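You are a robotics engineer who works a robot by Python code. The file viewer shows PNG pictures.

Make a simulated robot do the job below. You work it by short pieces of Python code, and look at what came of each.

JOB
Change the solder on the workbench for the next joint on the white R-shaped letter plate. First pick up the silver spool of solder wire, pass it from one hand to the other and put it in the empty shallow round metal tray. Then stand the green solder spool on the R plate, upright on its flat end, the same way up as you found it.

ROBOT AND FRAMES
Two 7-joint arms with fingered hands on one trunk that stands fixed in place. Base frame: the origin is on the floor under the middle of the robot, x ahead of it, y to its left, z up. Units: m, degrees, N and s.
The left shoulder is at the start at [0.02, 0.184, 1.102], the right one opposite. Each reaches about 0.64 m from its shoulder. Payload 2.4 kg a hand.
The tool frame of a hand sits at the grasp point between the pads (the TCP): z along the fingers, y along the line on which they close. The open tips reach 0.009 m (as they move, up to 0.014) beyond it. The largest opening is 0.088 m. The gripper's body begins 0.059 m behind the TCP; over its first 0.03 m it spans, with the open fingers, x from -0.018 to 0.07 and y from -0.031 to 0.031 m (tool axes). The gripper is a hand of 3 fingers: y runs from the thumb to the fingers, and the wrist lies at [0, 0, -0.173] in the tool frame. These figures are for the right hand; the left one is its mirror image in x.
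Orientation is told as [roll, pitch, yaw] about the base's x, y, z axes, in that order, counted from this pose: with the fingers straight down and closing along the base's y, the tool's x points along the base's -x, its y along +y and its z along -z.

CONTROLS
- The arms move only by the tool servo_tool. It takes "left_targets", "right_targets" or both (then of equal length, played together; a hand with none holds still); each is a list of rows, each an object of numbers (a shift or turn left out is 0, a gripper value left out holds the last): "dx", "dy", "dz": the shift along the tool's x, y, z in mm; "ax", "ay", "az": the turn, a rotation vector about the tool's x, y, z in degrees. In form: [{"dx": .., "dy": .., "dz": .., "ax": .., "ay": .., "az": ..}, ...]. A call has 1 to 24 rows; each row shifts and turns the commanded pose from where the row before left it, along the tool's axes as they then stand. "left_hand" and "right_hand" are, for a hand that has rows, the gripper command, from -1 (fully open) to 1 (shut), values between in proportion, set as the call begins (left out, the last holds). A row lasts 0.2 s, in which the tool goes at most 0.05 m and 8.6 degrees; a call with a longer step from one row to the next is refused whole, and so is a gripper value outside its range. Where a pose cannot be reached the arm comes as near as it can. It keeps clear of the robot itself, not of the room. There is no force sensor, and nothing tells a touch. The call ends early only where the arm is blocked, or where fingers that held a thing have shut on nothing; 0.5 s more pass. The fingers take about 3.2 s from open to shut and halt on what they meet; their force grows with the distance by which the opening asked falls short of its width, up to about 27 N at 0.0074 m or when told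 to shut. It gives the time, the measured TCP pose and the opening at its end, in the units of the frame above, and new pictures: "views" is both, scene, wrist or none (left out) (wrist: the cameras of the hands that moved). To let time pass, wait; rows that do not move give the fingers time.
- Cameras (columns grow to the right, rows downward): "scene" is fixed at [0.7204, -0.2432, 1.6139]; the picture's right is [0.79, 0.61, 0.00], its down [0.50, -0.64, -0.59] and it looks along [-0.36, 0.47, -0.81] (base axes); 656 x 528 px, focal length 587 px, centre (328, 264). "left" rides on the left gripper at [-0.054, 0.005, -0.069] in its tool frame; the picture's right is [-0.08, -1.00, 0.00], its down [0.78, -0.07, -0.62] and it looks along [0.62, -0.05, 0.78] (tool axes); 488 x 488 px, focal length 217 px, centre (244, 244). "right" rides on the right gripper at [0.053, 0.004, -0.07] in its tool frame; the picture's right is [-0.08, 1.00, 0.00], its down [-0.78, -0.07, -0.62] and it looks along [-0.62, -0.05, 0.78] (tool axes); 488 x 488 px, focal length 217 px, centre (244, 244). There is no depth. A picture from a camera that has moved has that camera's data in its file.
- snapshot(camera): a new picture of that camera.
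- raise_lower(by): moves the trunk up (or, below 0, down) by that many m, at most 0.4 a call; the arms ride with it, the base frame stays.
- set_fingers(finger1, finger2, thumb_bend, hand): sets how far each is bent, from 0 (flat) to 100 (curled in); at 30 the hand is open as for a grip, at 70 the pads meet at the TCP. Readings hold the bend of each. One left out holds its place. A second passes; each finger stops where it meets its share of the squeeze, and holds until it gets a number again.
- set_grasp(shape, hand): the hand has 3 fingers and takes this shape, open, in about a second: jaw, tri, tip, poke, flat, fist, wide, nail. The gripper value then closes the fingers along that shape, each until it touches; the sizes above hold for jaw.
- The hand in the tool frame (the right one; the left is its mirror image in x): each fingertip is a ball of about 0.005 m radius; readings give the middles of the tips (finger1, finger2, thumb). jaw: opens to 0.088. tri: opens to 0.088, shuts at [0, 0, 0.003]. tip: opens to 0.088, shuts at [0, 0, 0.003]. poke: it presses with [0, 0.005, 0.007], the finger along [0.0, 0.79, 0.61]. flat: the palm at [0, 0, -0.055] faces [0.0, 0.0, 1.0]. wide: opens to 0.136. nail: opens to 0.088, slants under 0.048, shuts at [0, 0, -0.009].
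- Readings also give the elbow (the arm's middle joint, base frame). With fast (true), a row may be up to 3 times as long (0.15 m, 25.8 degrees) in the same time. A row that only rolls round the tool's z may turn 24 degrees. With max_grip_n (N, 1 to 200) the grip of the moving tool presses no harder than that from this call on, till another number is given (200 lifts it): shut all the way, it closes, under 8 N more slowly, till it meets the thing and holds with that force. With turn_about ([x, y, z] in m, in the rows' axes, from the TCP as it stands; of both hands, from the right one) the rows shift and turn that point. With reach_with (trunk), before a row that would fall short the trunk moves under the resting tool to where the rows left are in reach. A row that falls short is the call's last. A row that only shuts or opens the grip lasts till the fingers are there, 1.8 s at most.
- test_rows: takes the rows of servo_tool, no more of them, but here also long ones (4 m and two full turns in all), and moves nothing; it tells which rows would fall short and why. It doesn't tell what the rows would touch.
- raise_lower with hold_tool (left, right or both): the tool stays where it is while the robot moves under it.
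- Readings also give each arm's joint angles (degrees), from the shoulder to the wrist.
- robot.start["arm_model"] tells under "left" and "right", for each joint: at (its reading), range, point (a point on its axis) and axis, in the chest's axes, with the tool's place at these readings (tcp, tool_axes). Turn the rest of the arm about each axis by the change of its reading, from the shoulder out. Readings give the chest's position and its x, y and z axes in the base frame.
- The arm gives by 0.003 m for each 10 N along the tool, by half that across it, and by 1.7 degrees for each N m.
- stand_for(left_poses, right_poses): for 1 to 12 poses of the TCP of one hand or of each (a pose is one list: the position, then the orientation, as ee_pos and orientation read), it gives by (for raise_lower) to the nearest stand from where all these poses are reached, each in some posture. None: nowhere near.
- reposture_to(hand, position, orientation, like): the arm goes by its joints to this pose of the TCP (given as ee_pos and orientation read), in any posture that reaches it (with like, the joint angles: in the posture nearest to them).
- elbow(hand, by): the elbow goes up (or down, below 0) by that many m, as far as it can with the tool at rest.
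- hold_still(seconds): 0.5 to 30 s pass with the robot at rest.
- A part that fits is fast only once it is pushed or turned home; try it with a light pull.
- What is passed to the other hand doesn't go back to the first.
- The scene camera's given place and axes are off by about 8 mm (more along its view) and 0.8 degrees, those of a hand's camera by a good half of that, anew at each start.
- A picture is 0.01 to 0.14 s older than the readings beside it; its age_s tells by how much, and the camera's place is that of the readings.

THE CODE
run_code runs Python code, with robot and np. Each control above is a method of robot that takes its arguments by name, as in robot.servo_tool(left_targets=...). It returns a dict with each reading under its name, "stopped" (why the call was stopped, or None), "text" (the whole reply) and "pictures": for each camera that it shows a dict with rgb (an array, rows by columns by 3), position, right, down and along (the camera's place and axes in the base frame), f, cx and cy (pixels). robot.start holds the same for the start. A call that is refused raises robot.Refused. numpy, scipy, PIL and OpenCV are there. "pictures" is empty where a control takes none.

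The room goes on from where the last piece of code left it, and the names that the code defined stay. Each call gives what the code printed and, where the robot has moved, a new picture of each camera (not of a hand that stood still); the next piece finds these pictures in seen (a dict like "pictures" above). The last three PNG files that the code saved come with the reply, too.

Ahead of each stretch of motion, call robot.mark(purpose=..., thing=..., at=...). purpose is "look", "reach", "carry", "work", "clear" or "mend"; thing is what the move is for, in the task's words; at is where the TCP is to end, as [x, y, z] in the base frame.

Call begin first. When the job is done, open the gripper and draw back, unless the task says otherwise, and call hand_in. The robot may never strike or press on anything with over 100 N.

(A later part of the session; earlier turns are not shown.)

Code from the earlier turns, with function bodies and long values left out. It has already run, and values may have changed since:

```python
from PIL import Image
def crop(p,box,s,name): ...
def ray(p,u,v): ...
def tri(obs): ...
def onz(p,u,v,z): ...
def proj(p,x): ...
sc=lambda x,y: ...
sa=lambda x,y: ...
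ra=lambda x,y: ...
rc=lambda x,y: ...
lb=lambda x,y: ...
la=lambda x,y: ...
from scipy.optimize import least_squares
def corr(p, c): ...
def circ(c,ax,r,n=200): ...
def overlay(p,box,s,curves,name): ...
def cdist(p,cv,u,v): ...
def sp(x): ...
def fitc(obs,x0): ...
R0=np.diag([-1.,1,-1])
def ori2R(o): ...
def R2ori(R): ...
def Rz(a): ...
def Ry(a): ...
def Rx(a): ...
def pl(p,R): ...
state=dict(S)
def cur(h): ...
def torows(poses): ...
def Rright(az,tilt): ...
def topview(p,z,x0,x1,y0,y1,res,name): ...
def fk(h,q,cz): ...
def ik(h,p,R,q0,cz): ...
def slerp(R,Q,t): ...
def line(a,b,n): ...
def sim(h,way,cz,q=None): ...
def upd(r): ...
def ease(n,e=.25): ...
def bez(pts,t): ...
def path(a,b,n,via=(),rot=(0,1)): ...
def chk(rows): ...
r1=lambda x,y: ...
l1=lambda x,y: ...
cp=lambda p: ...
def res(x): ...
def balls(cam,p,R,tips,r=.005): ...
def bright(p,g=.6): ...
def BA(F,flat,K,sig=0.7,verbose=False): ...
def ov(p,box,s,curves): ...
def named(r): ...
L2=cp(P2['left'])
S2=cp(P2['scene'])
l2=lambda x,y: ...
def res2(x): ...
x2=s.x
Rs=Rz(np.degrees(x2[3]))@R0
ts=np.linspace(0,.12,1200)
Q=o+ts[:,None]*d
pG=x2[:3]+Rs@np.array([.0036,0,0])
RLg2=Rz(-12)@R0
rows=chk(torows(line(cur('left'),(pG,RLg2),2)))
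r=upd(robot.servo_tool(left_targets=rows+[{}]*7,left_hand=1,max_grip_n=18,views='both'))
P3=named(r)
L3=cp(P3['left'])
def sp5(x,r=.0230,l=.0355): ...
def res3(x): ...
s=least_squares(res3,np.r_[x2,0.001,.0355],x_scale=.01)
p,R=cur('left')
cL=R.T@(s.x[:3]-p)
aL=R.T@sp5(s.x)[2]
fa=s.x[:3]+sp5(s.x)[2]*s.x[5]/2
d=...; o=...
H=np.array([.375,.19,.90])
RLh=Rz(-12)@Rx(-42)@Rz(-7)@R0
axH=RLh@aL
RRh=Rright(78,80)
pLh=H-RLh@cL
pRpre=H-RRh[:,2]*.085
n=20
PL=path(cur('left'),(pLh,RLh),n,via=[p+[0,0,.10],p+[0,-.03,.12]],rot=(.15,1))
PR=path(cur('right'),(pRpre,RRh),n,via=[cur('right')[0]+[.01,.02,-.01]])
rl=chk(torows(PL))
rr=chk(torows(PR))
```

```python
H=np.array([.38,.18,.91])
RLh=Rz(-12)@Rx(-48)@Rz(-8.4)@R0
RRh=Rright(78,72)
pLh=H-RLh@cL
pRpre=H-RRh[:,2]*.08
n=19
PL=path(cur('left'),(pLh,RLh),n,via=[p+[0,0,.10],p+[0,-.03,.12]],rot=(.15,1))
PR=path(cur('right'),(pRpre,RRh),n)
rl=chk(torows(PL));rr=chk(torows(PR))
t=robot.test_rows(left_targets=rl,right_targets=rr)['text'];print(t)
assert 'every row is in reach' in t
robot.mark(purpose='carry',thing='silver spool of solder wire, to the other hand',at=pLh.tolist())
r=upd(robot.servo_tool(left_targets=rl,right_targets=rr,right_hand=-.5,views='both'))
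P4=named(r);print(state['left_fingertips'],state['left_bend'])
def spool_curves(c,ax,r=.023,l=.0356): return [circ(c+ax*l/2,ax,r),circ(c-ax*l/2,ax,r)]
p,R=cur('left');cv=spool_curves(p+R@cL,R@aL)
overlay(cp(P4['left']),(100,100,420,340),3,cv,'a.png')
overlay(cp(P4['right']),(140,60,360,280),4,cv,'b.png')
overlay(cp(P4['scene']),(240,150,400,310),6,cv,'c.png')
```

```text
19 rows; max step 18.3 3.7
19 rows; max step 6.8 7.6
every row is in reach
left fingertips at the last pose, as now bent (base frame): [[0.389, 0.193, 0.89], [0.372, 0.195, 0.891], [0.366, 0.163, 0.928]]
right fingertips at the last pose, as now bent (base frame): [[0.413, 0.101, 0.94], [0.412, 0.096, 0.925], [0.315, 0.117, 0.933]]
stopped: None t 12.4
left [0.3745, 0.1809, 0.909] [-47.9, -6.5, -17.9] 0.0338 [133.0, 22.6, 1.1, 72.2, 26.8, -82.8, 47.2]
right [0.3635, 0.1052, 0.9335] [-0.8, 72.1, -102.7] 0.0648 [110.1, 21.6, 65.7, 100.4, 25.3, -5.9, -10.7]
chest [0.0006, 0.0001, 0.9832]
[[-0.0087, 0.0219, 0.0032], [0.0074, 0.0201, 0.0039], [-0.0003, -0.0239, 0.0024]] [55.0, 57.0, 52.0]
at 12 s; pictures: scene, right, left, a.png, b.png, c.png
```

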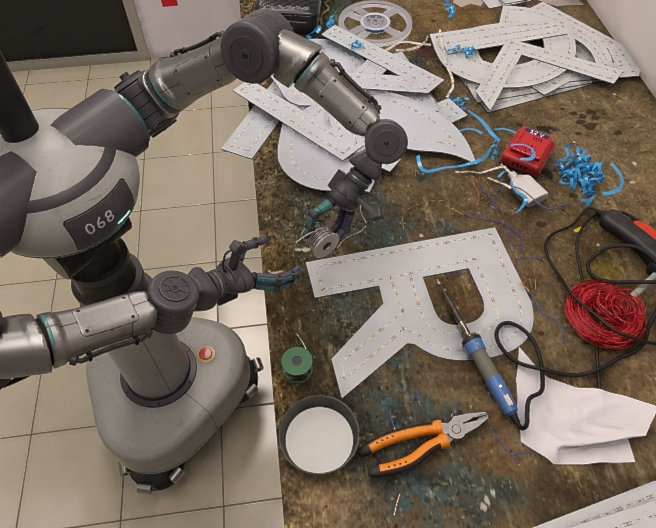

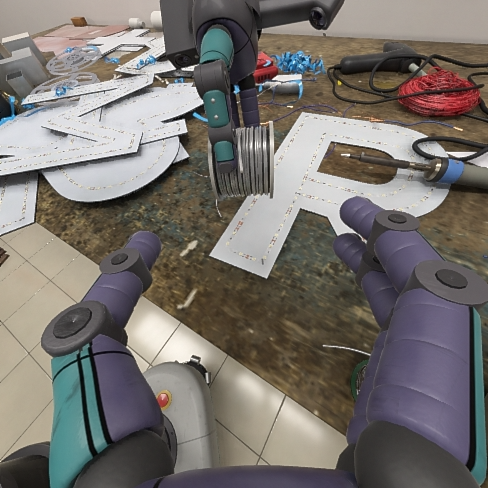

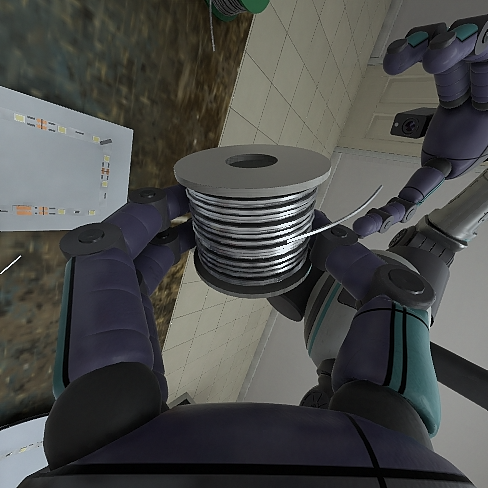

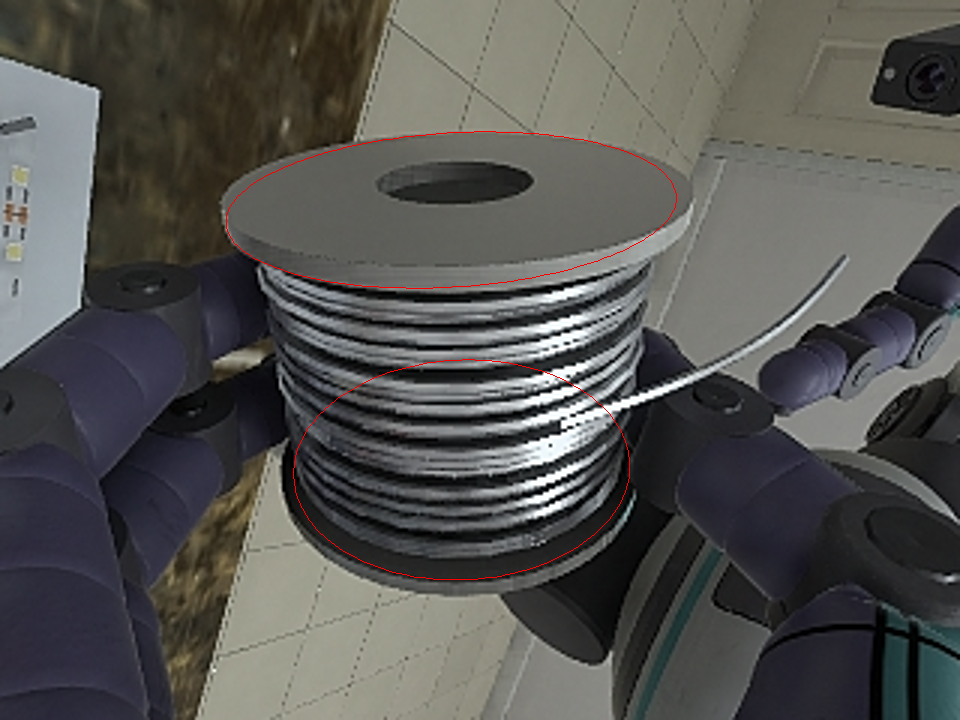

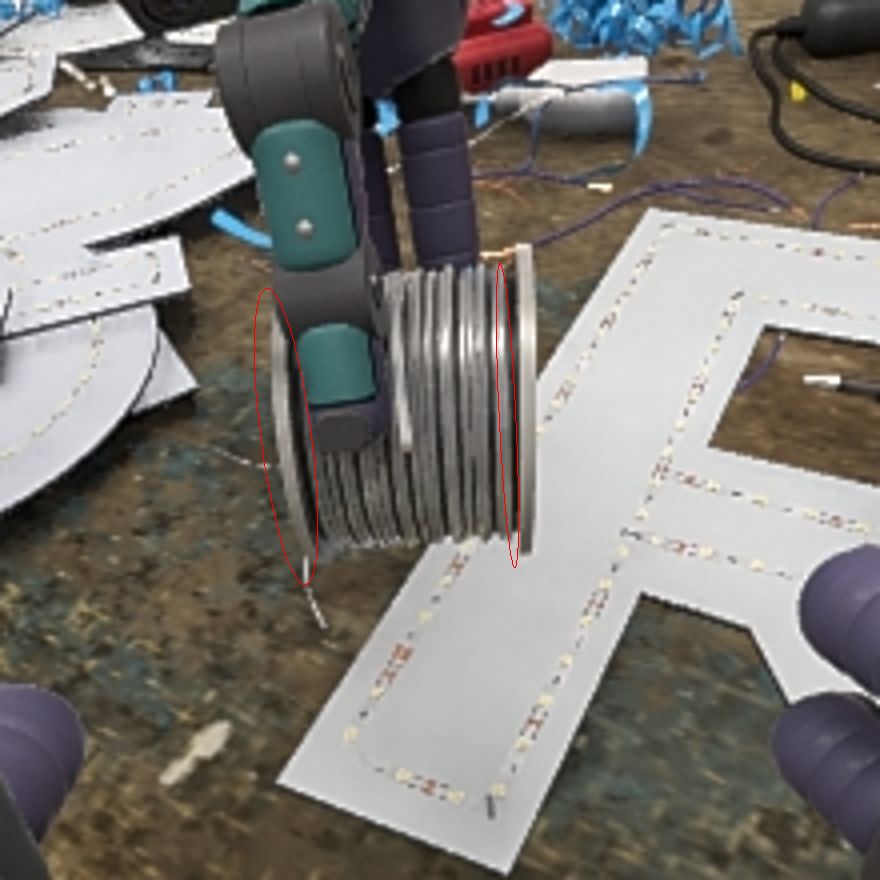

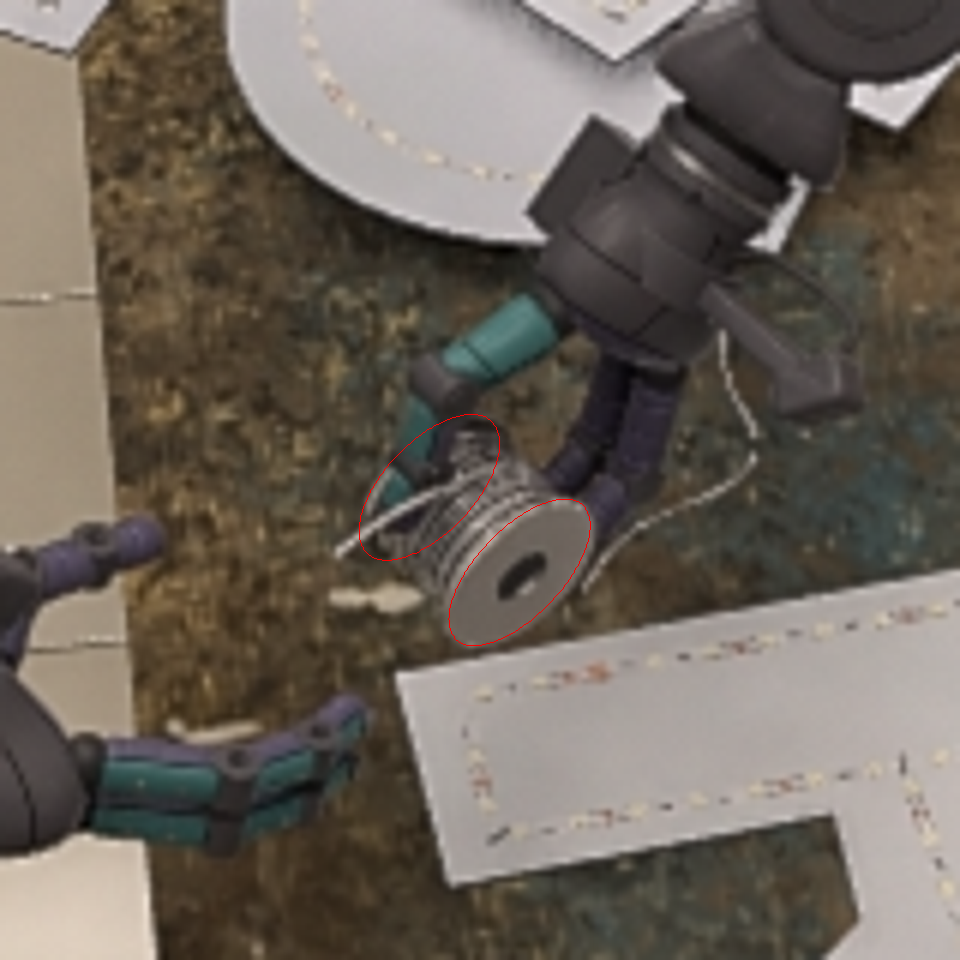

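```python
L4=cp(P4['left']);R4=cp(P4['right'])
r4=lambda x,y:(140+x/4,60+y/4)
def res4(x):
    A,B,ax=sp5(x,.023,.0356);r=[]
    o=x[5:8]
    for q in [(221,210),(260,170),(350,142),(480,131),(590,136),(660,158),(694,188),(640,230),(560,254),(440,266),(330,262),(255,243)]: r.append(cdist(L4,A+o,*l2(*q)))
    for q in [(282,480),(330,552),(400,586),(470,596),(550,581),(610,542)]: r.append(cdist(L4,B+o,*l2(*q)))
    for cv,qs in ((A,[(530,244),(532,552)]),(B,[None,(308,566)])):
        uv=proj(R4,cv)
        if qs[0]: r+=list(uv[uv[:,1].argmin()]-r4(*qs[0]))
        r+=list(uv[uv[:,1].argmax()]-r4(*qs[1]))
    r+=[cdist(R4,B,*r4(272,380)),cdist(R4,B,*r4(282,480)),cdist(R4,A,*r4(538,400))]
    return np.r_[r,o/.002]
s=least_squares(res4,np.r_[H,np.radians(-12),0.001,0,0,0],x_scale=.01);print(s.x,np.degrees(s.x[3:5]),s.fun)
pr,Rr=cur('right');cH=s.x[:3];aH=sp5(s.x)[2]
print('in right tool',Rr.T@(cH-pr),Rr.T@aH)
t,e=tri([(L4,*l2(845,257)),(R4,*r4(406,447)),(cp(P4['scene']),240+338/6,150+553/6)]);print('tail',Rr.T@(t-cH),e)
tailR=Rr.T@(t-cH)
p,R=cur('left')
for f in state['left_fingertips']: print(Rr.T@(p+R@np.array(f)-cH))
```

```text
[ 0.3803  0.1788  0.9128 -0.2584 -0.0206 -0.0009  0.0023 -0.001 ] [-14.8069  -1.1784] [ 0.6602  0.1606  0.4558  0.0006  0.4811  0.844   0.0079  0.9163  0.0461
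  0.0522  0.4915  0.1271  1.4246  1.4061  0.3051  0.9223  0.9798  0.073
 -0.5503 -0.3969 -1.0707  0.9743  1.4453 -0.6438  0.1371  0.313   0.3774
 -0.4326  1.1335 -0.4863]
in right tool [0.0035 0.0013 0.0782] [-0.0309  0.9986 -0.0426]
tail [ 0.0127 -0.0007 -0.0503] [np.float64(0.0009879745168077639), np.float64(0.001027136115814169), np.float64(0.0005018234979975397)]
[-0.0164  0.0059  0.0179]
[-0.0174 -0.0102  0.0182]
[ 0.0065 -0.0095 -0.0196]
at 12 s; pictures: none, as the robot has not moved
```

```python
cH2=cH+s.x[5:8]*.4
y=aH.copy();y=(y*.8+Rr[:,1]*.2);y/=np.linalg.norm(y);z=Rr[:,2]-y*(y@Rr[:,2]);z/=np.linalg.norm(z);RRh2=np.stack([np.cross(y,z),y,z],1)
pRh=cH2-z*.0158+y*.0004
robot.mark(purpose='reach',thing='silver spool of solder wire, held by the left hand',at=pRh.tolist())
rows=chk(torows(path(cur('right'),(pRh,RRh2),6,rot=(0,.5))))
r=upd(robot.servo_tool(right_targets=rows,views='both'))
P5=named(r)
pr,Rr=cur('right');print(Rr.T@(cH2-pr))
overlay(cp(P5['right']),(100,80,400,340),3,spool_curves(cH2,aH),'a.png')
overlay(cp(P5['scene']),(270,190,370,290),9,spool_curves(cH2,aH),'b.png')
```

```text
6 rows; max step 12.8 1.0
stopped: None t 14.1
left [0.3746, 0.1811, 0.909] [-47.9, -6.5, -17.9] 0.0338 [133.0, 22.6, 1.1, 72.2, 26.8, -82.8, 47.2]
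right [0.3762, 0.1631, 0.9181] [-2.4, 71.6, -106.2] 0.0648 [105.0, 8.0, 67.9, 87.6, 26.1, -2.3, -9.5]
chest [0.0006, 0.0002, 0.9832]
[-0.     -0.0003  0.0179]
at 14 s; pictures: scene, right, a.png, b.png
```

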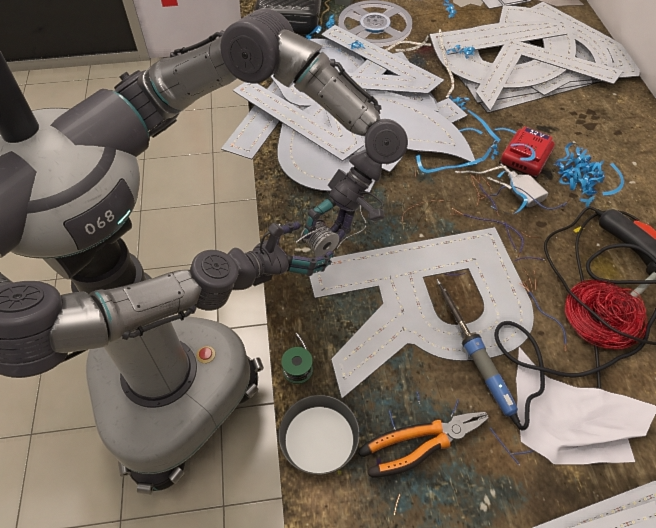

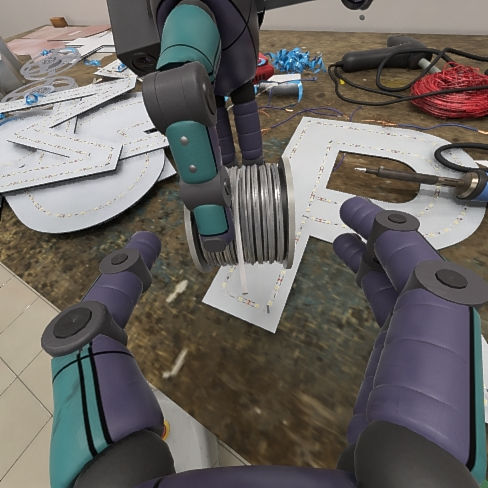

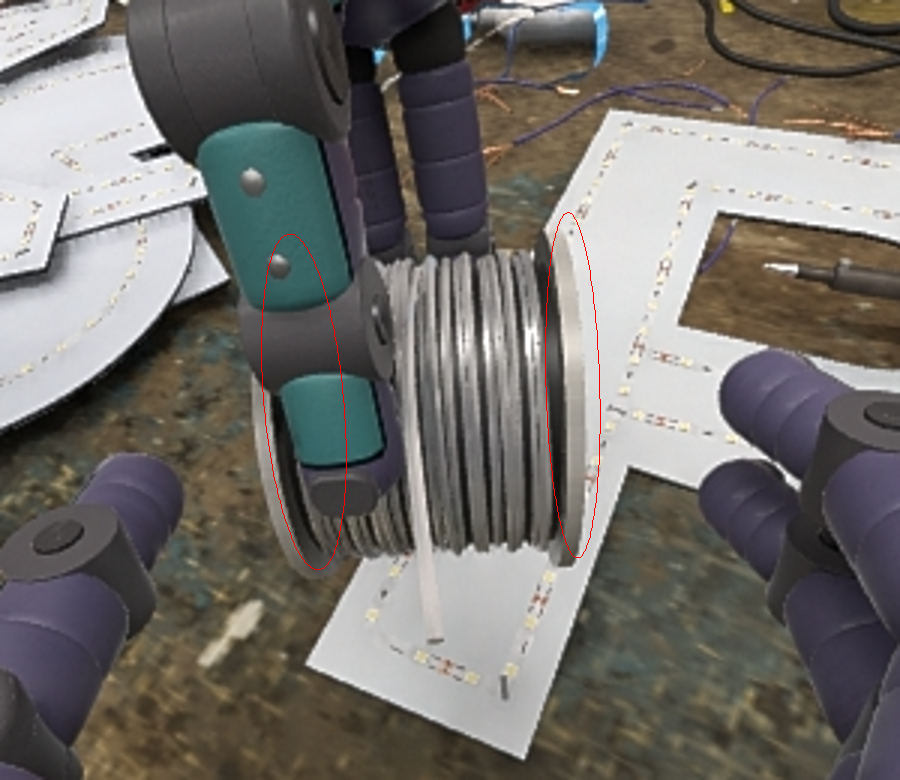

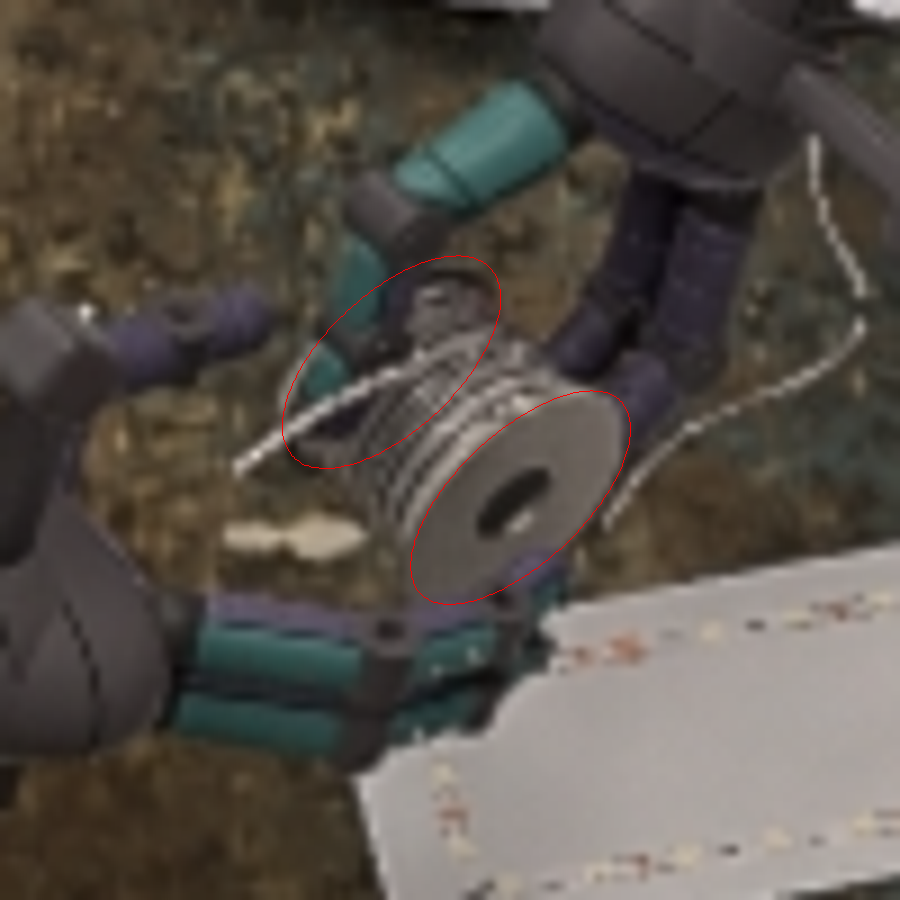

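```python
r=upd(robot.servo_tool(right_targets=[dict(dx=-1.3,dy=-1.3,dz=1.5)]+[{}]*6,right_hand=1,max_grip_n=22,views='both'))
P6=named(r);print(state['right_fingertips'],state['right_bend'])
P6['left']=robot.snapshot(camera='left')['pictures']['left'];P6['left']['name']='left'
crop(P6['right'],(100,80,400,340),3,'a.png')
crop(bright(P6['left'],.8),(130,40,450,340),3,'b.png')
crop(P6['scene'],(270,190,370,290),9,'c.png')
```

```text
stopped: None t 15.9
left [0.3746, 0.1812, 0.9091] [-47.9, -6.5, -17.9] 0.0338 [133.0, 22.6, 1.1, 72.2, 26.8, -82.8, 47.2]
right [0.3742, 0.1642, 0.9163] [-2.3, 71.7, -106.2] 0.0333 [104.6, 7.6, 68.1, 87.5, 26.0, -1.8, -9.7]
chest [0.0006, 0.0002, 0.9832]
[[0.008, 0.0232, 0.0041], [-0.0074, 0.0221, 0.0041], [-0.0002, -0.024, 0.0032]] [54.0, 54.0, 55.0]
at 16 s; pictures: scene, right, a.png, b.png, c.png
```

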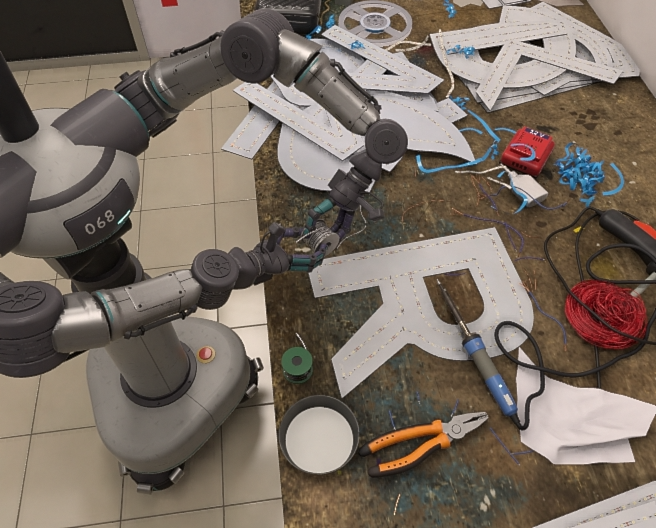

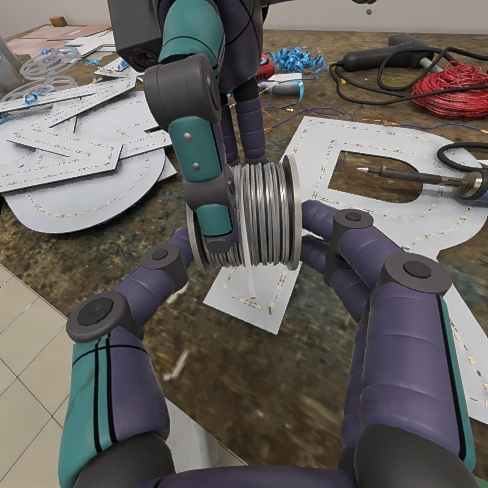

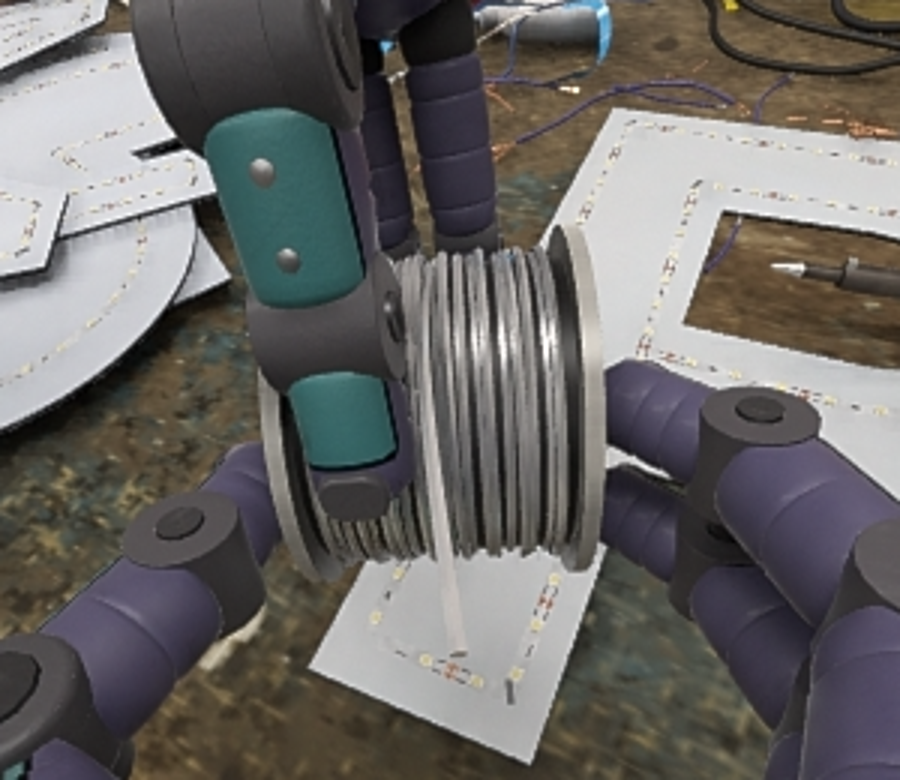

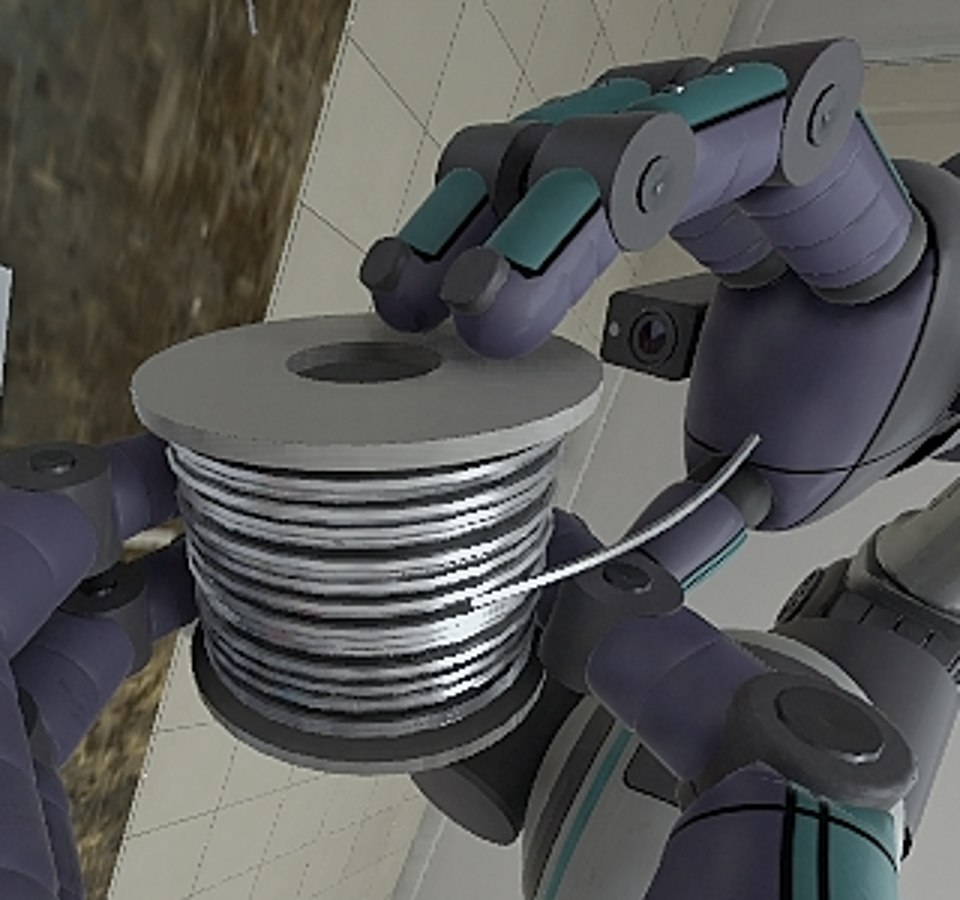

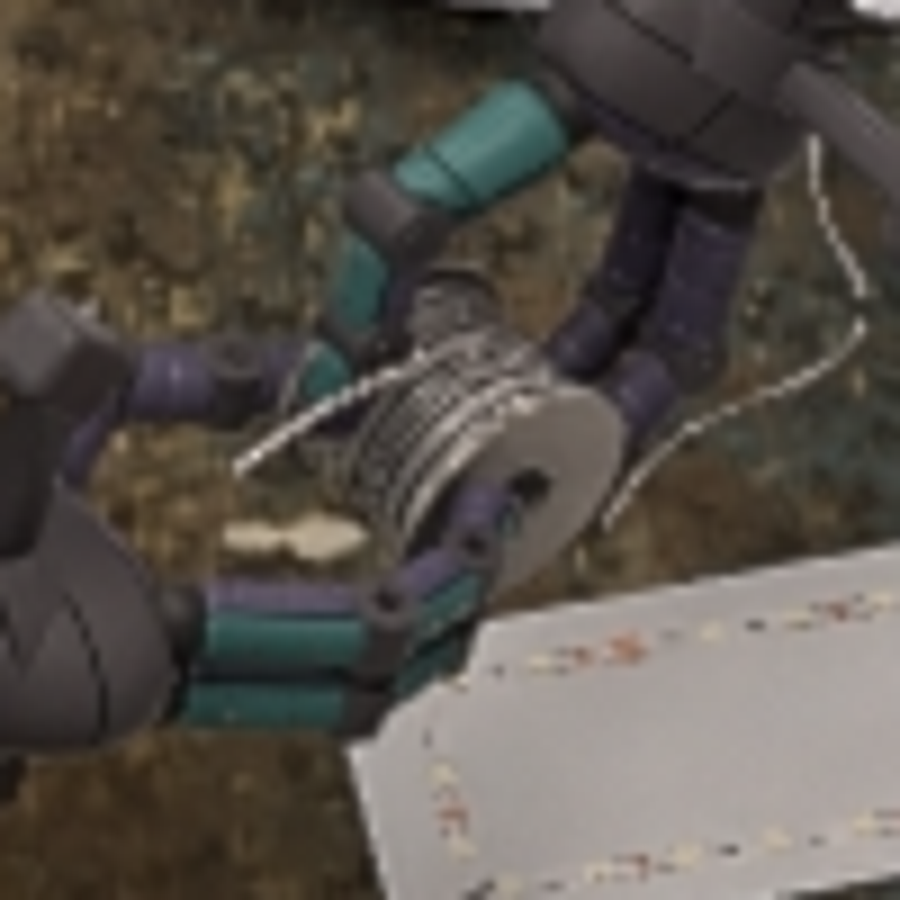

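```python
p,R=cur('left')
pLb=p+R@np.array([.002,-.004,-.05])
robot.mark(purpose='clear',thing='silver spool of solder wire, now in the right hand',at=pLb.tolist())
rows=[{}]*6+chk(torows(path((p,R),(pLb,R@Rx(-8)),4,rot=(.4,1))))
print(R2ori(R@Rx(-8)))
t=robot.test_rows(left_targets=rows)['text'];print(t)
assert 'every row is in reach' in t
r=upd(robot.servo_tool(left_targets=rows,left_hand=-.6,views='both'))
P7=named(r);print(state['right_fingertips'],state['right_bend'])
P7['right']=robot.snapshot(camera='right')['pictures']['right'];P7['right']['name']='right'
pr,Rr=cur('right')
overlay(cp(P7['right']),(100,80,400,340),3,spool_curves(pr+Rr@[0,-.0005,.0165],Rr[:,1]),'a.png')
```

```text
4 rows; max step 15.2 4.0
[-39.9  -6.5 -17.9]
every row is in reach
left fingertips at the last pose, as now bent (base frame): [[0.393, 0.228, 0.93], [0.377, 0.231, 0.929], [0.372, 0.199, 0.959]]
stopped: None t 19.8
left [0.3805, 0.2184, 0.9438] [-39.5, -6.3, -18.0] 0.0699 [137.3, 21.7, -3.2, 64.5, 22.1, -88.9, 50.5]
right [0.3743, 0.1643, 0.916] [-2.4, 71.7, -106.2] 0.0307 [104.6, 7.6, 68.1, 87.5, 26.0, -1.8, -9.7]
chest [0.0006, 0.0003, 0.9832]
[[0.0089, 0.0198, 0.0032], [-0.0075, 0.02, 0.0027], [0.0003, -0.0208, 0.0012]] [57.0, 57.0, 55.0]
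at 20 s; pictures: scene, left, a.png
```

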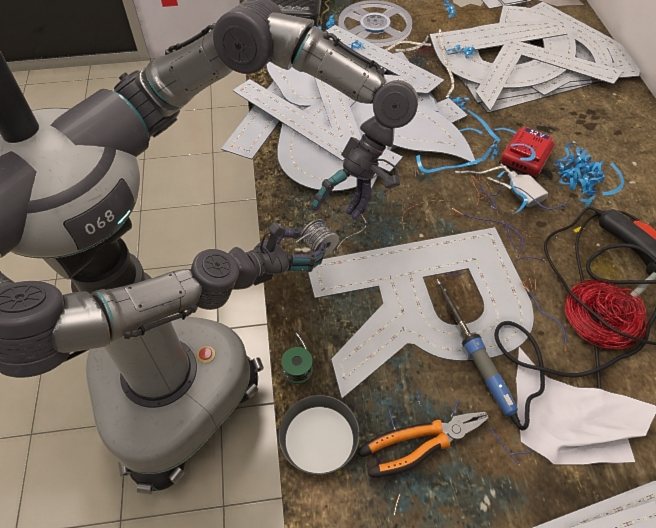

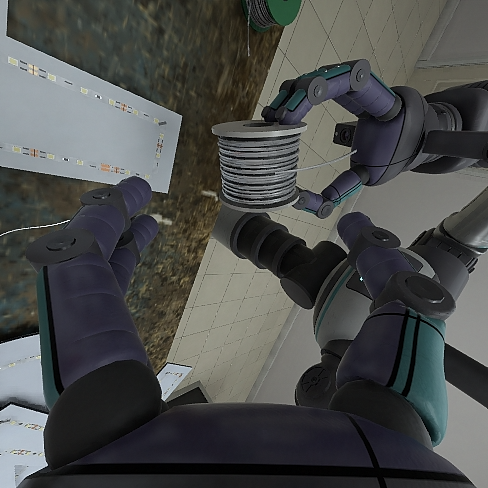

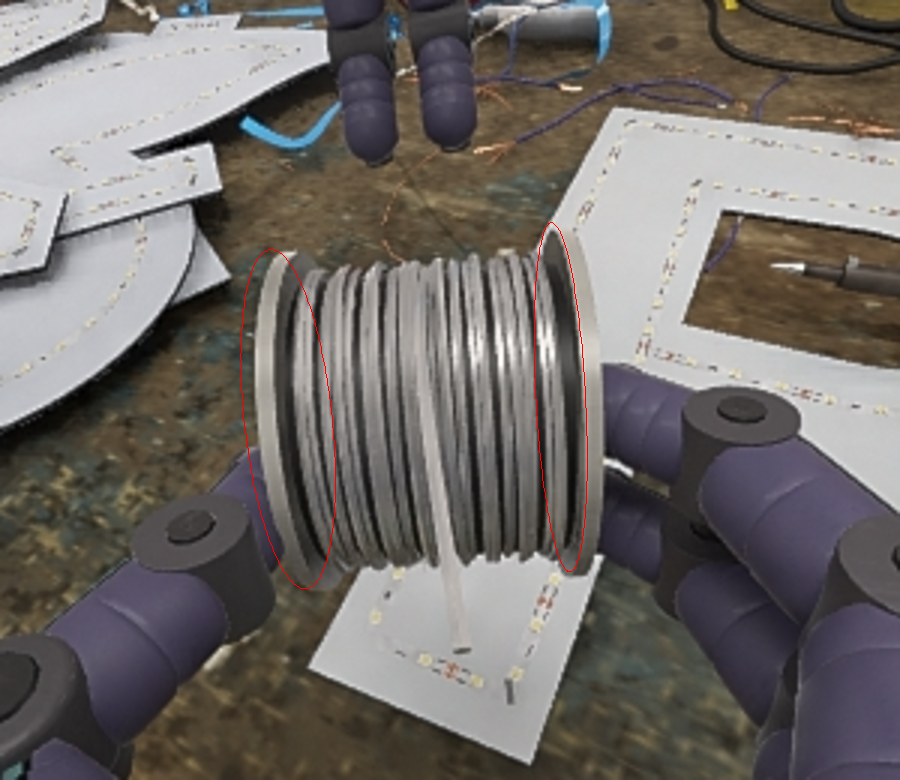

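```python
def fitc(obs,x0):
    f=lambda x:[cdist(cp(p),circ(x[:3],[0,0,1],x[3]),u,v) for p,u,v in obs]
    s=least_squares(f,x0,x_scale=.01);print(s.x,np.abs(s.fun).max());return s.x
gt=fitc([sc(87,603),sc(209,603),sc(147,547),sc(147,660),rc(470,312),rc(696,298),rc(590,200),rc(572,409),r1(269,575),r1(421,562),r1(350,508),r1(338,629)],[.445,.036,.812,.023])
gb=fitc([sc(150,694),sc(110,677),sc(195,675),sc(211,640),rc(575,143),rc(465,255),rc(500,180),rc(650,175),r1(342,454),r1(266,515)],[.445,.036,.78,.023])
tb=fitc([sc(104,918),sc(373,918),sc(238,787),sc(238,1050),rc(135,600),rc(514,600),rc(325,752),r1(172,795)],[.538,-.029,.785,.048])
tt=fitc([sc(77,900),sc(397,900),sc(238,740),sc(238,1057),rc(94,655),rc(551,655),rc(325,833),rc(320,468),r1(24,760),r1(317,760),r1(170,662),r1(170,856)],[.538,-.029,.808,.055])
cR=np.array([0,.001,.0162])
RRt=Rright(18,40)
cT=np.array([tb[0],tb[1],tb[2]+.0228])
pT=cT-RRt@cR;print(pT)
pTpre=pT+[0,0,.045]
n=14
PR=path(cur('right'),(pTpre,RRt),n,via=[np.array([.47,.06,.92]),pT+[-.01,.01,.09]],rot=(0,.9))
RLw=Rz(-19)@Ry(-6)@Rz(19)@Rz(-65)@R0
pLw=np.array([.39,.23,.92])
PL=[cur('left')]*3+path(cur('left'),(pLw,RLw),n-3)
rl=chk(torows(PL));rr=chk(torows(PR))
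print(robot.test_rows(right_targets=rr+torows(line(PR[-1],(pT-[0,0,.004],RRt),2)))['text'])
sim('right',PR[::2]+[(pT,RRt)],.983)
```

```text
[0.4451 0.036  0.8119 0.0233] 0.5001475328045727
[0.445  0.0363 0.781  0.0229] 0.7032214123164529
[ 0.5381 -0.029   0.7841  0.0478] 0.3626949215170681
[ 0.5381 -0.0294  0.8078  0.056 ] 0.6787067679012226
[ 0.5279 -0.0313  0.8194]
14 rows; max step 3.1 6.7
14 rows; max step 23.1 6.3
every row is in reach
right fingertips at the last pose, as now bent (base frame): [[0.543, -0.047, 0.817], [0.531, -0.051, 0.807], [0.524, -0.01, 0.813]]
right [0.388 0.149 0.916] [108.   9.  65.  89.  29.   0.  -7.] err 0.0 elbow [ 0.2512 -0.1971  1.0478] wrist [ 0.3378 -0.0045  0.978 ]
right [0.416 0.117 0.917] [117.   8.  56.  89.  36.   3.  -0.] err 0.0 elbow [ 0.24   -0.1973  1.0793] wrist [ 0.345  -0.0209  0.9939]
right [0.445 0.081 0.915] [127.   3.  42.  87.  46.   0.   8.] err 0.0 elbow [ 0.223  -0.1792  1.112 ] wrist [ 0.3564 -0.0342  1.0091]
right [0.473 0.044 0.911] [134.  -9.  24.  82.  54.  -8.  21.] err 0.0 elbow [ 0.2042 -0.1385  1.1308] wrist [ 0.3726 -0.0441  1.0205]
right [0.5   0.008 0.902] [134. -21.   4.  74.  53. -19.  42.] err 0.0 elbow [ 0.1977 -0.0968  1.1195] wrist [ 0.3936 -0.0511  1.0249]
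right [ 0.521 -0.023  0.881] [127. -21.  -0.  65.  29. -22.  71.] err 0.0 elbow [ 0.2137 -0.0989  1.0972] wrist [ 0.4157 -0.0574  1.014 ]
right [ 0.528 -0.031  0.864] [124. -19.  -0.  63.  28. -21.  69.] err 0.0 elbow [ 0.2223 -0.1053  1.0862] wrist [ 0.4221 -0.0656  0.997 ]
right [ 0.528 -0.031  0.819] [117. -19.   0.  62.  28. -14.  67.] err 0.0 elbow [ 0.2336 -0.1073  1.0622] wrist [ 0.4221 -0.0656  0.952 ]
at 20 s; pictures: scene
```

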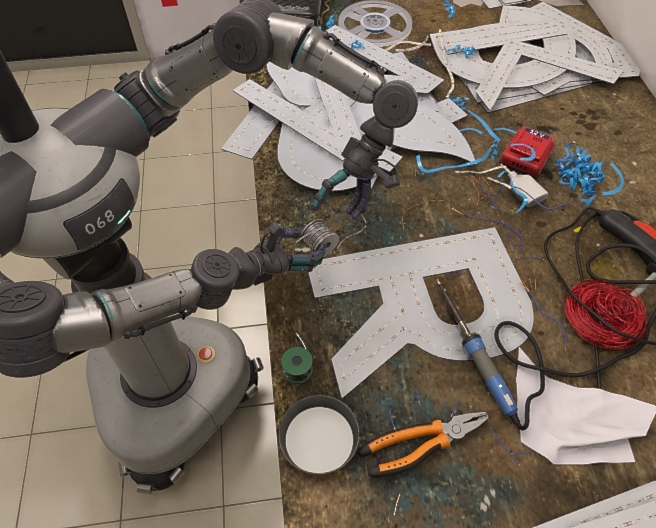

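```python
robot.mark(purpose='carry',thing='silver spool of solder wire, into the shallow round metal tray',at=pT.tolist())
r=upd(robot.servo_tool(right_targets=rr,views='both'))
P8=named(r);print(state['right_fingertips'],state['right_bend'])
pr,Rr=cur('right')
cv=spool_curves(pr+Rr@cR,Rr[:,1])+[circ(tb[:3],[0,0,1],tb[3]),circ(tt[:3],[0,0,1],tt[3])]
overlay(cp(P8['right']),(80,120,420,440),3,cv,'a.png')
overlay(cp(P8['scene']),(250,340,390,490),6,cv,'b.png')
```

```text
stopped: None t 23.5
left [0.3805, 0.218, 0.9437] [-39.6, -6.3, -17.9] 0.0699 [137.3, 21.6, -3.1, 64.4, 22.1, -89.1, 50.6]
right [0.5281, -0.0312, 0.8646] [-0.1, 40.0, -162.3] 0.0306 [123.8, -20.3, -1.8, 62.9, 30.5, -21.3, 68.3]
chest [0.0007, -0.0002, 0.9816]
[[0.0089, 0.0198, 0.0032], [-0.0075, 0.02, 0.0027], [0.0003, -0.0208, 0.0012]] [57.0, 57.0, 55.0]
at 24 s; pictures: scene, right, a.png, b.png
```

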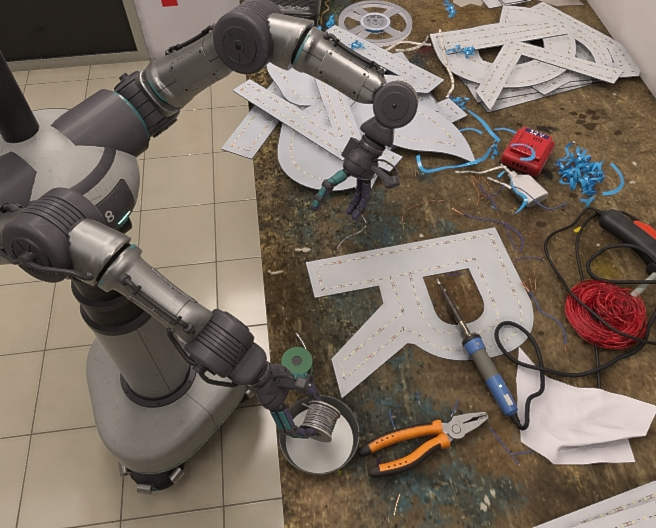

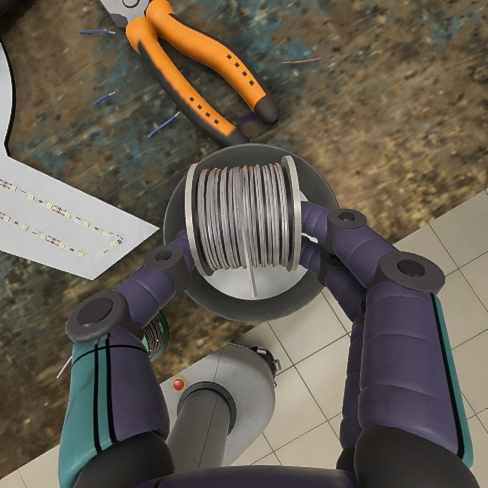

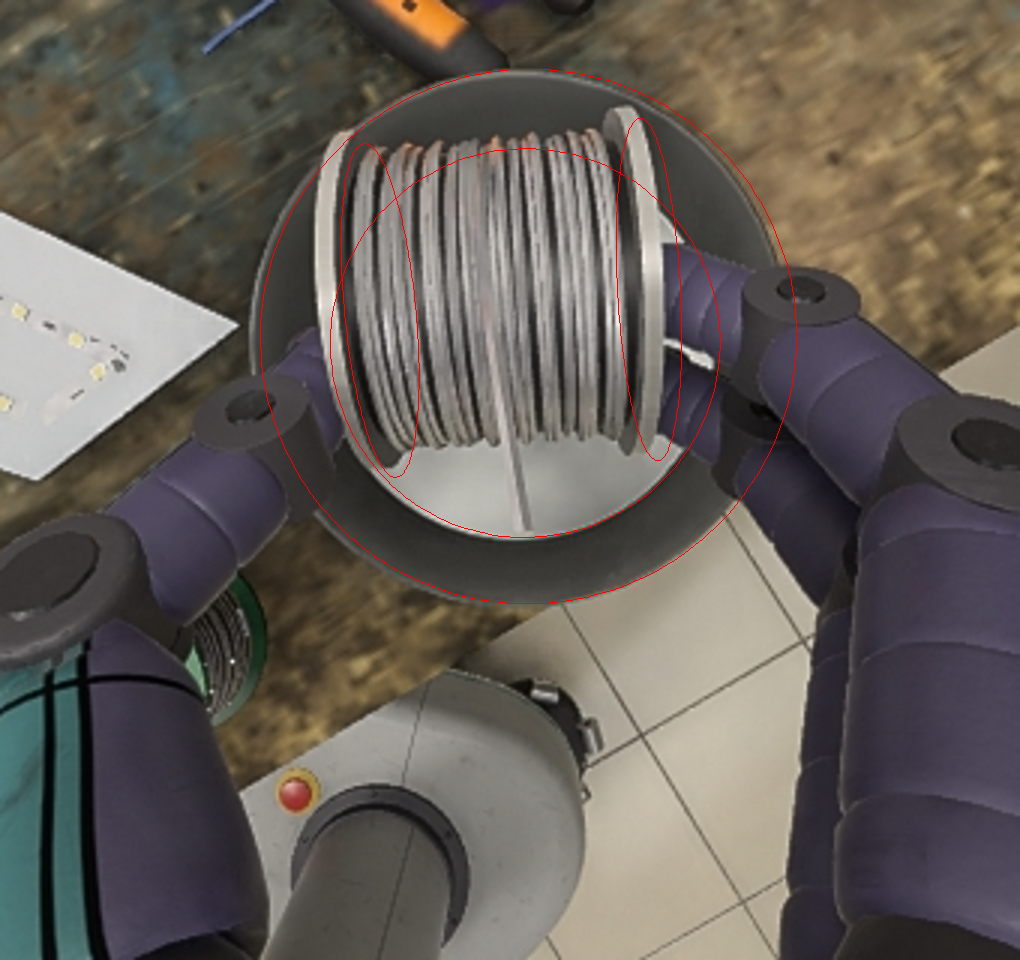

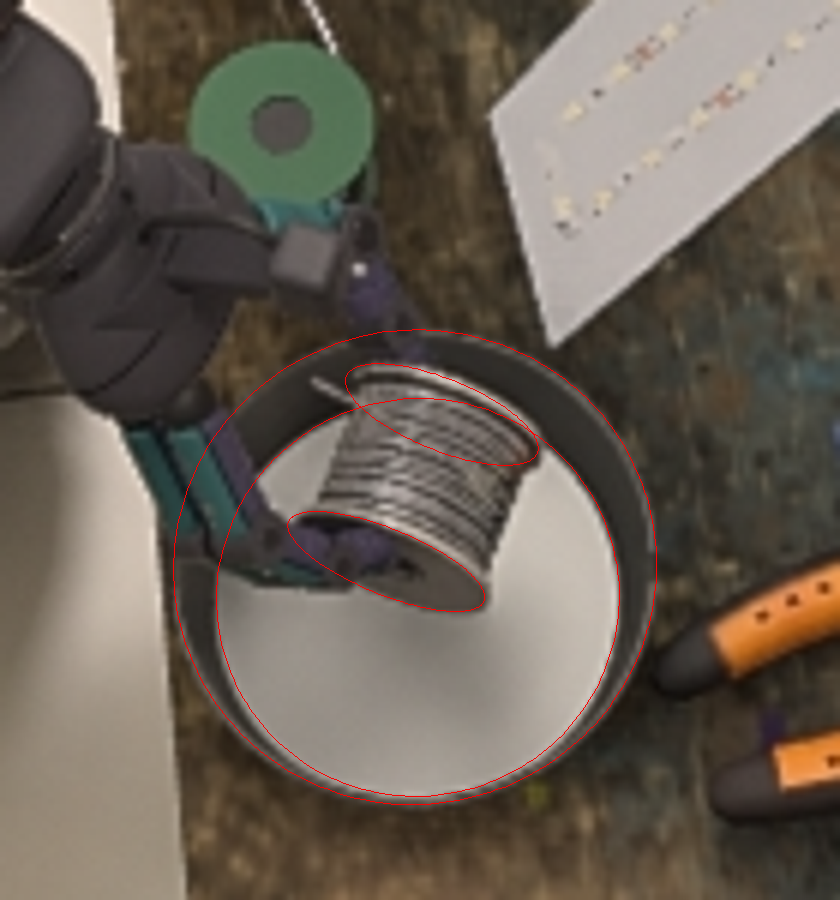

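```python
pT2=np.array([.5279,-.0308,.8182])
rows=chk(torows([cur('right')]+[(pT2+[0,0,h],RRt) for h in(.037,.024,.013,.006,.002,0)]))
r=upd(robot.servo_tool(right_targets=rows,views='both'))
P9=named(r);print(state['right_fingertips'],state['right_bend'])
pr,Rr=cur('right')
cv=spool_curves(pr+Rr@cR,Rr[:,1])+[circ(tb[:3],[0,0,1],tb[3]),circ(tt[:3],[0,0,1],tt[3])]
overlay(cp(P9['right']),(80,80,420,400),3,cv,'a.png')
Image.fromarray(np.hstack([ov(P8['right'],(170,140,330,310),4,[]),ov(P9['right'],(170,140,330,310),4,[])])).save('b.png')
```

```text
6 rows; max step 13.0 0.2
stopped: None t 25.1
left [0.3805, 0.218, 0.9438] [-39.6, -6.3, -17.9] 0.0699 [137.3, 21.7, -3.1, 64.4, 22.1, -89.1, 50.6]
right [0.5272, -0.0286, 0.8166] [0.0, 40.0, -161.9] 0.0307 [117.1, -19.4, -0.3, 62.5, 30.3, -14.8, 65.6]
chest [0.0006, -0.0002, 0.9816]
[[0.0089, 0.0198, 0.0032], [-0.0075, 0.02, 0.0027], [0.0003, -0.0208, 0.0012]] [57.0, 57.0, 55.0]
at 25 s; pictures: scene, right, a.png, b.png
```

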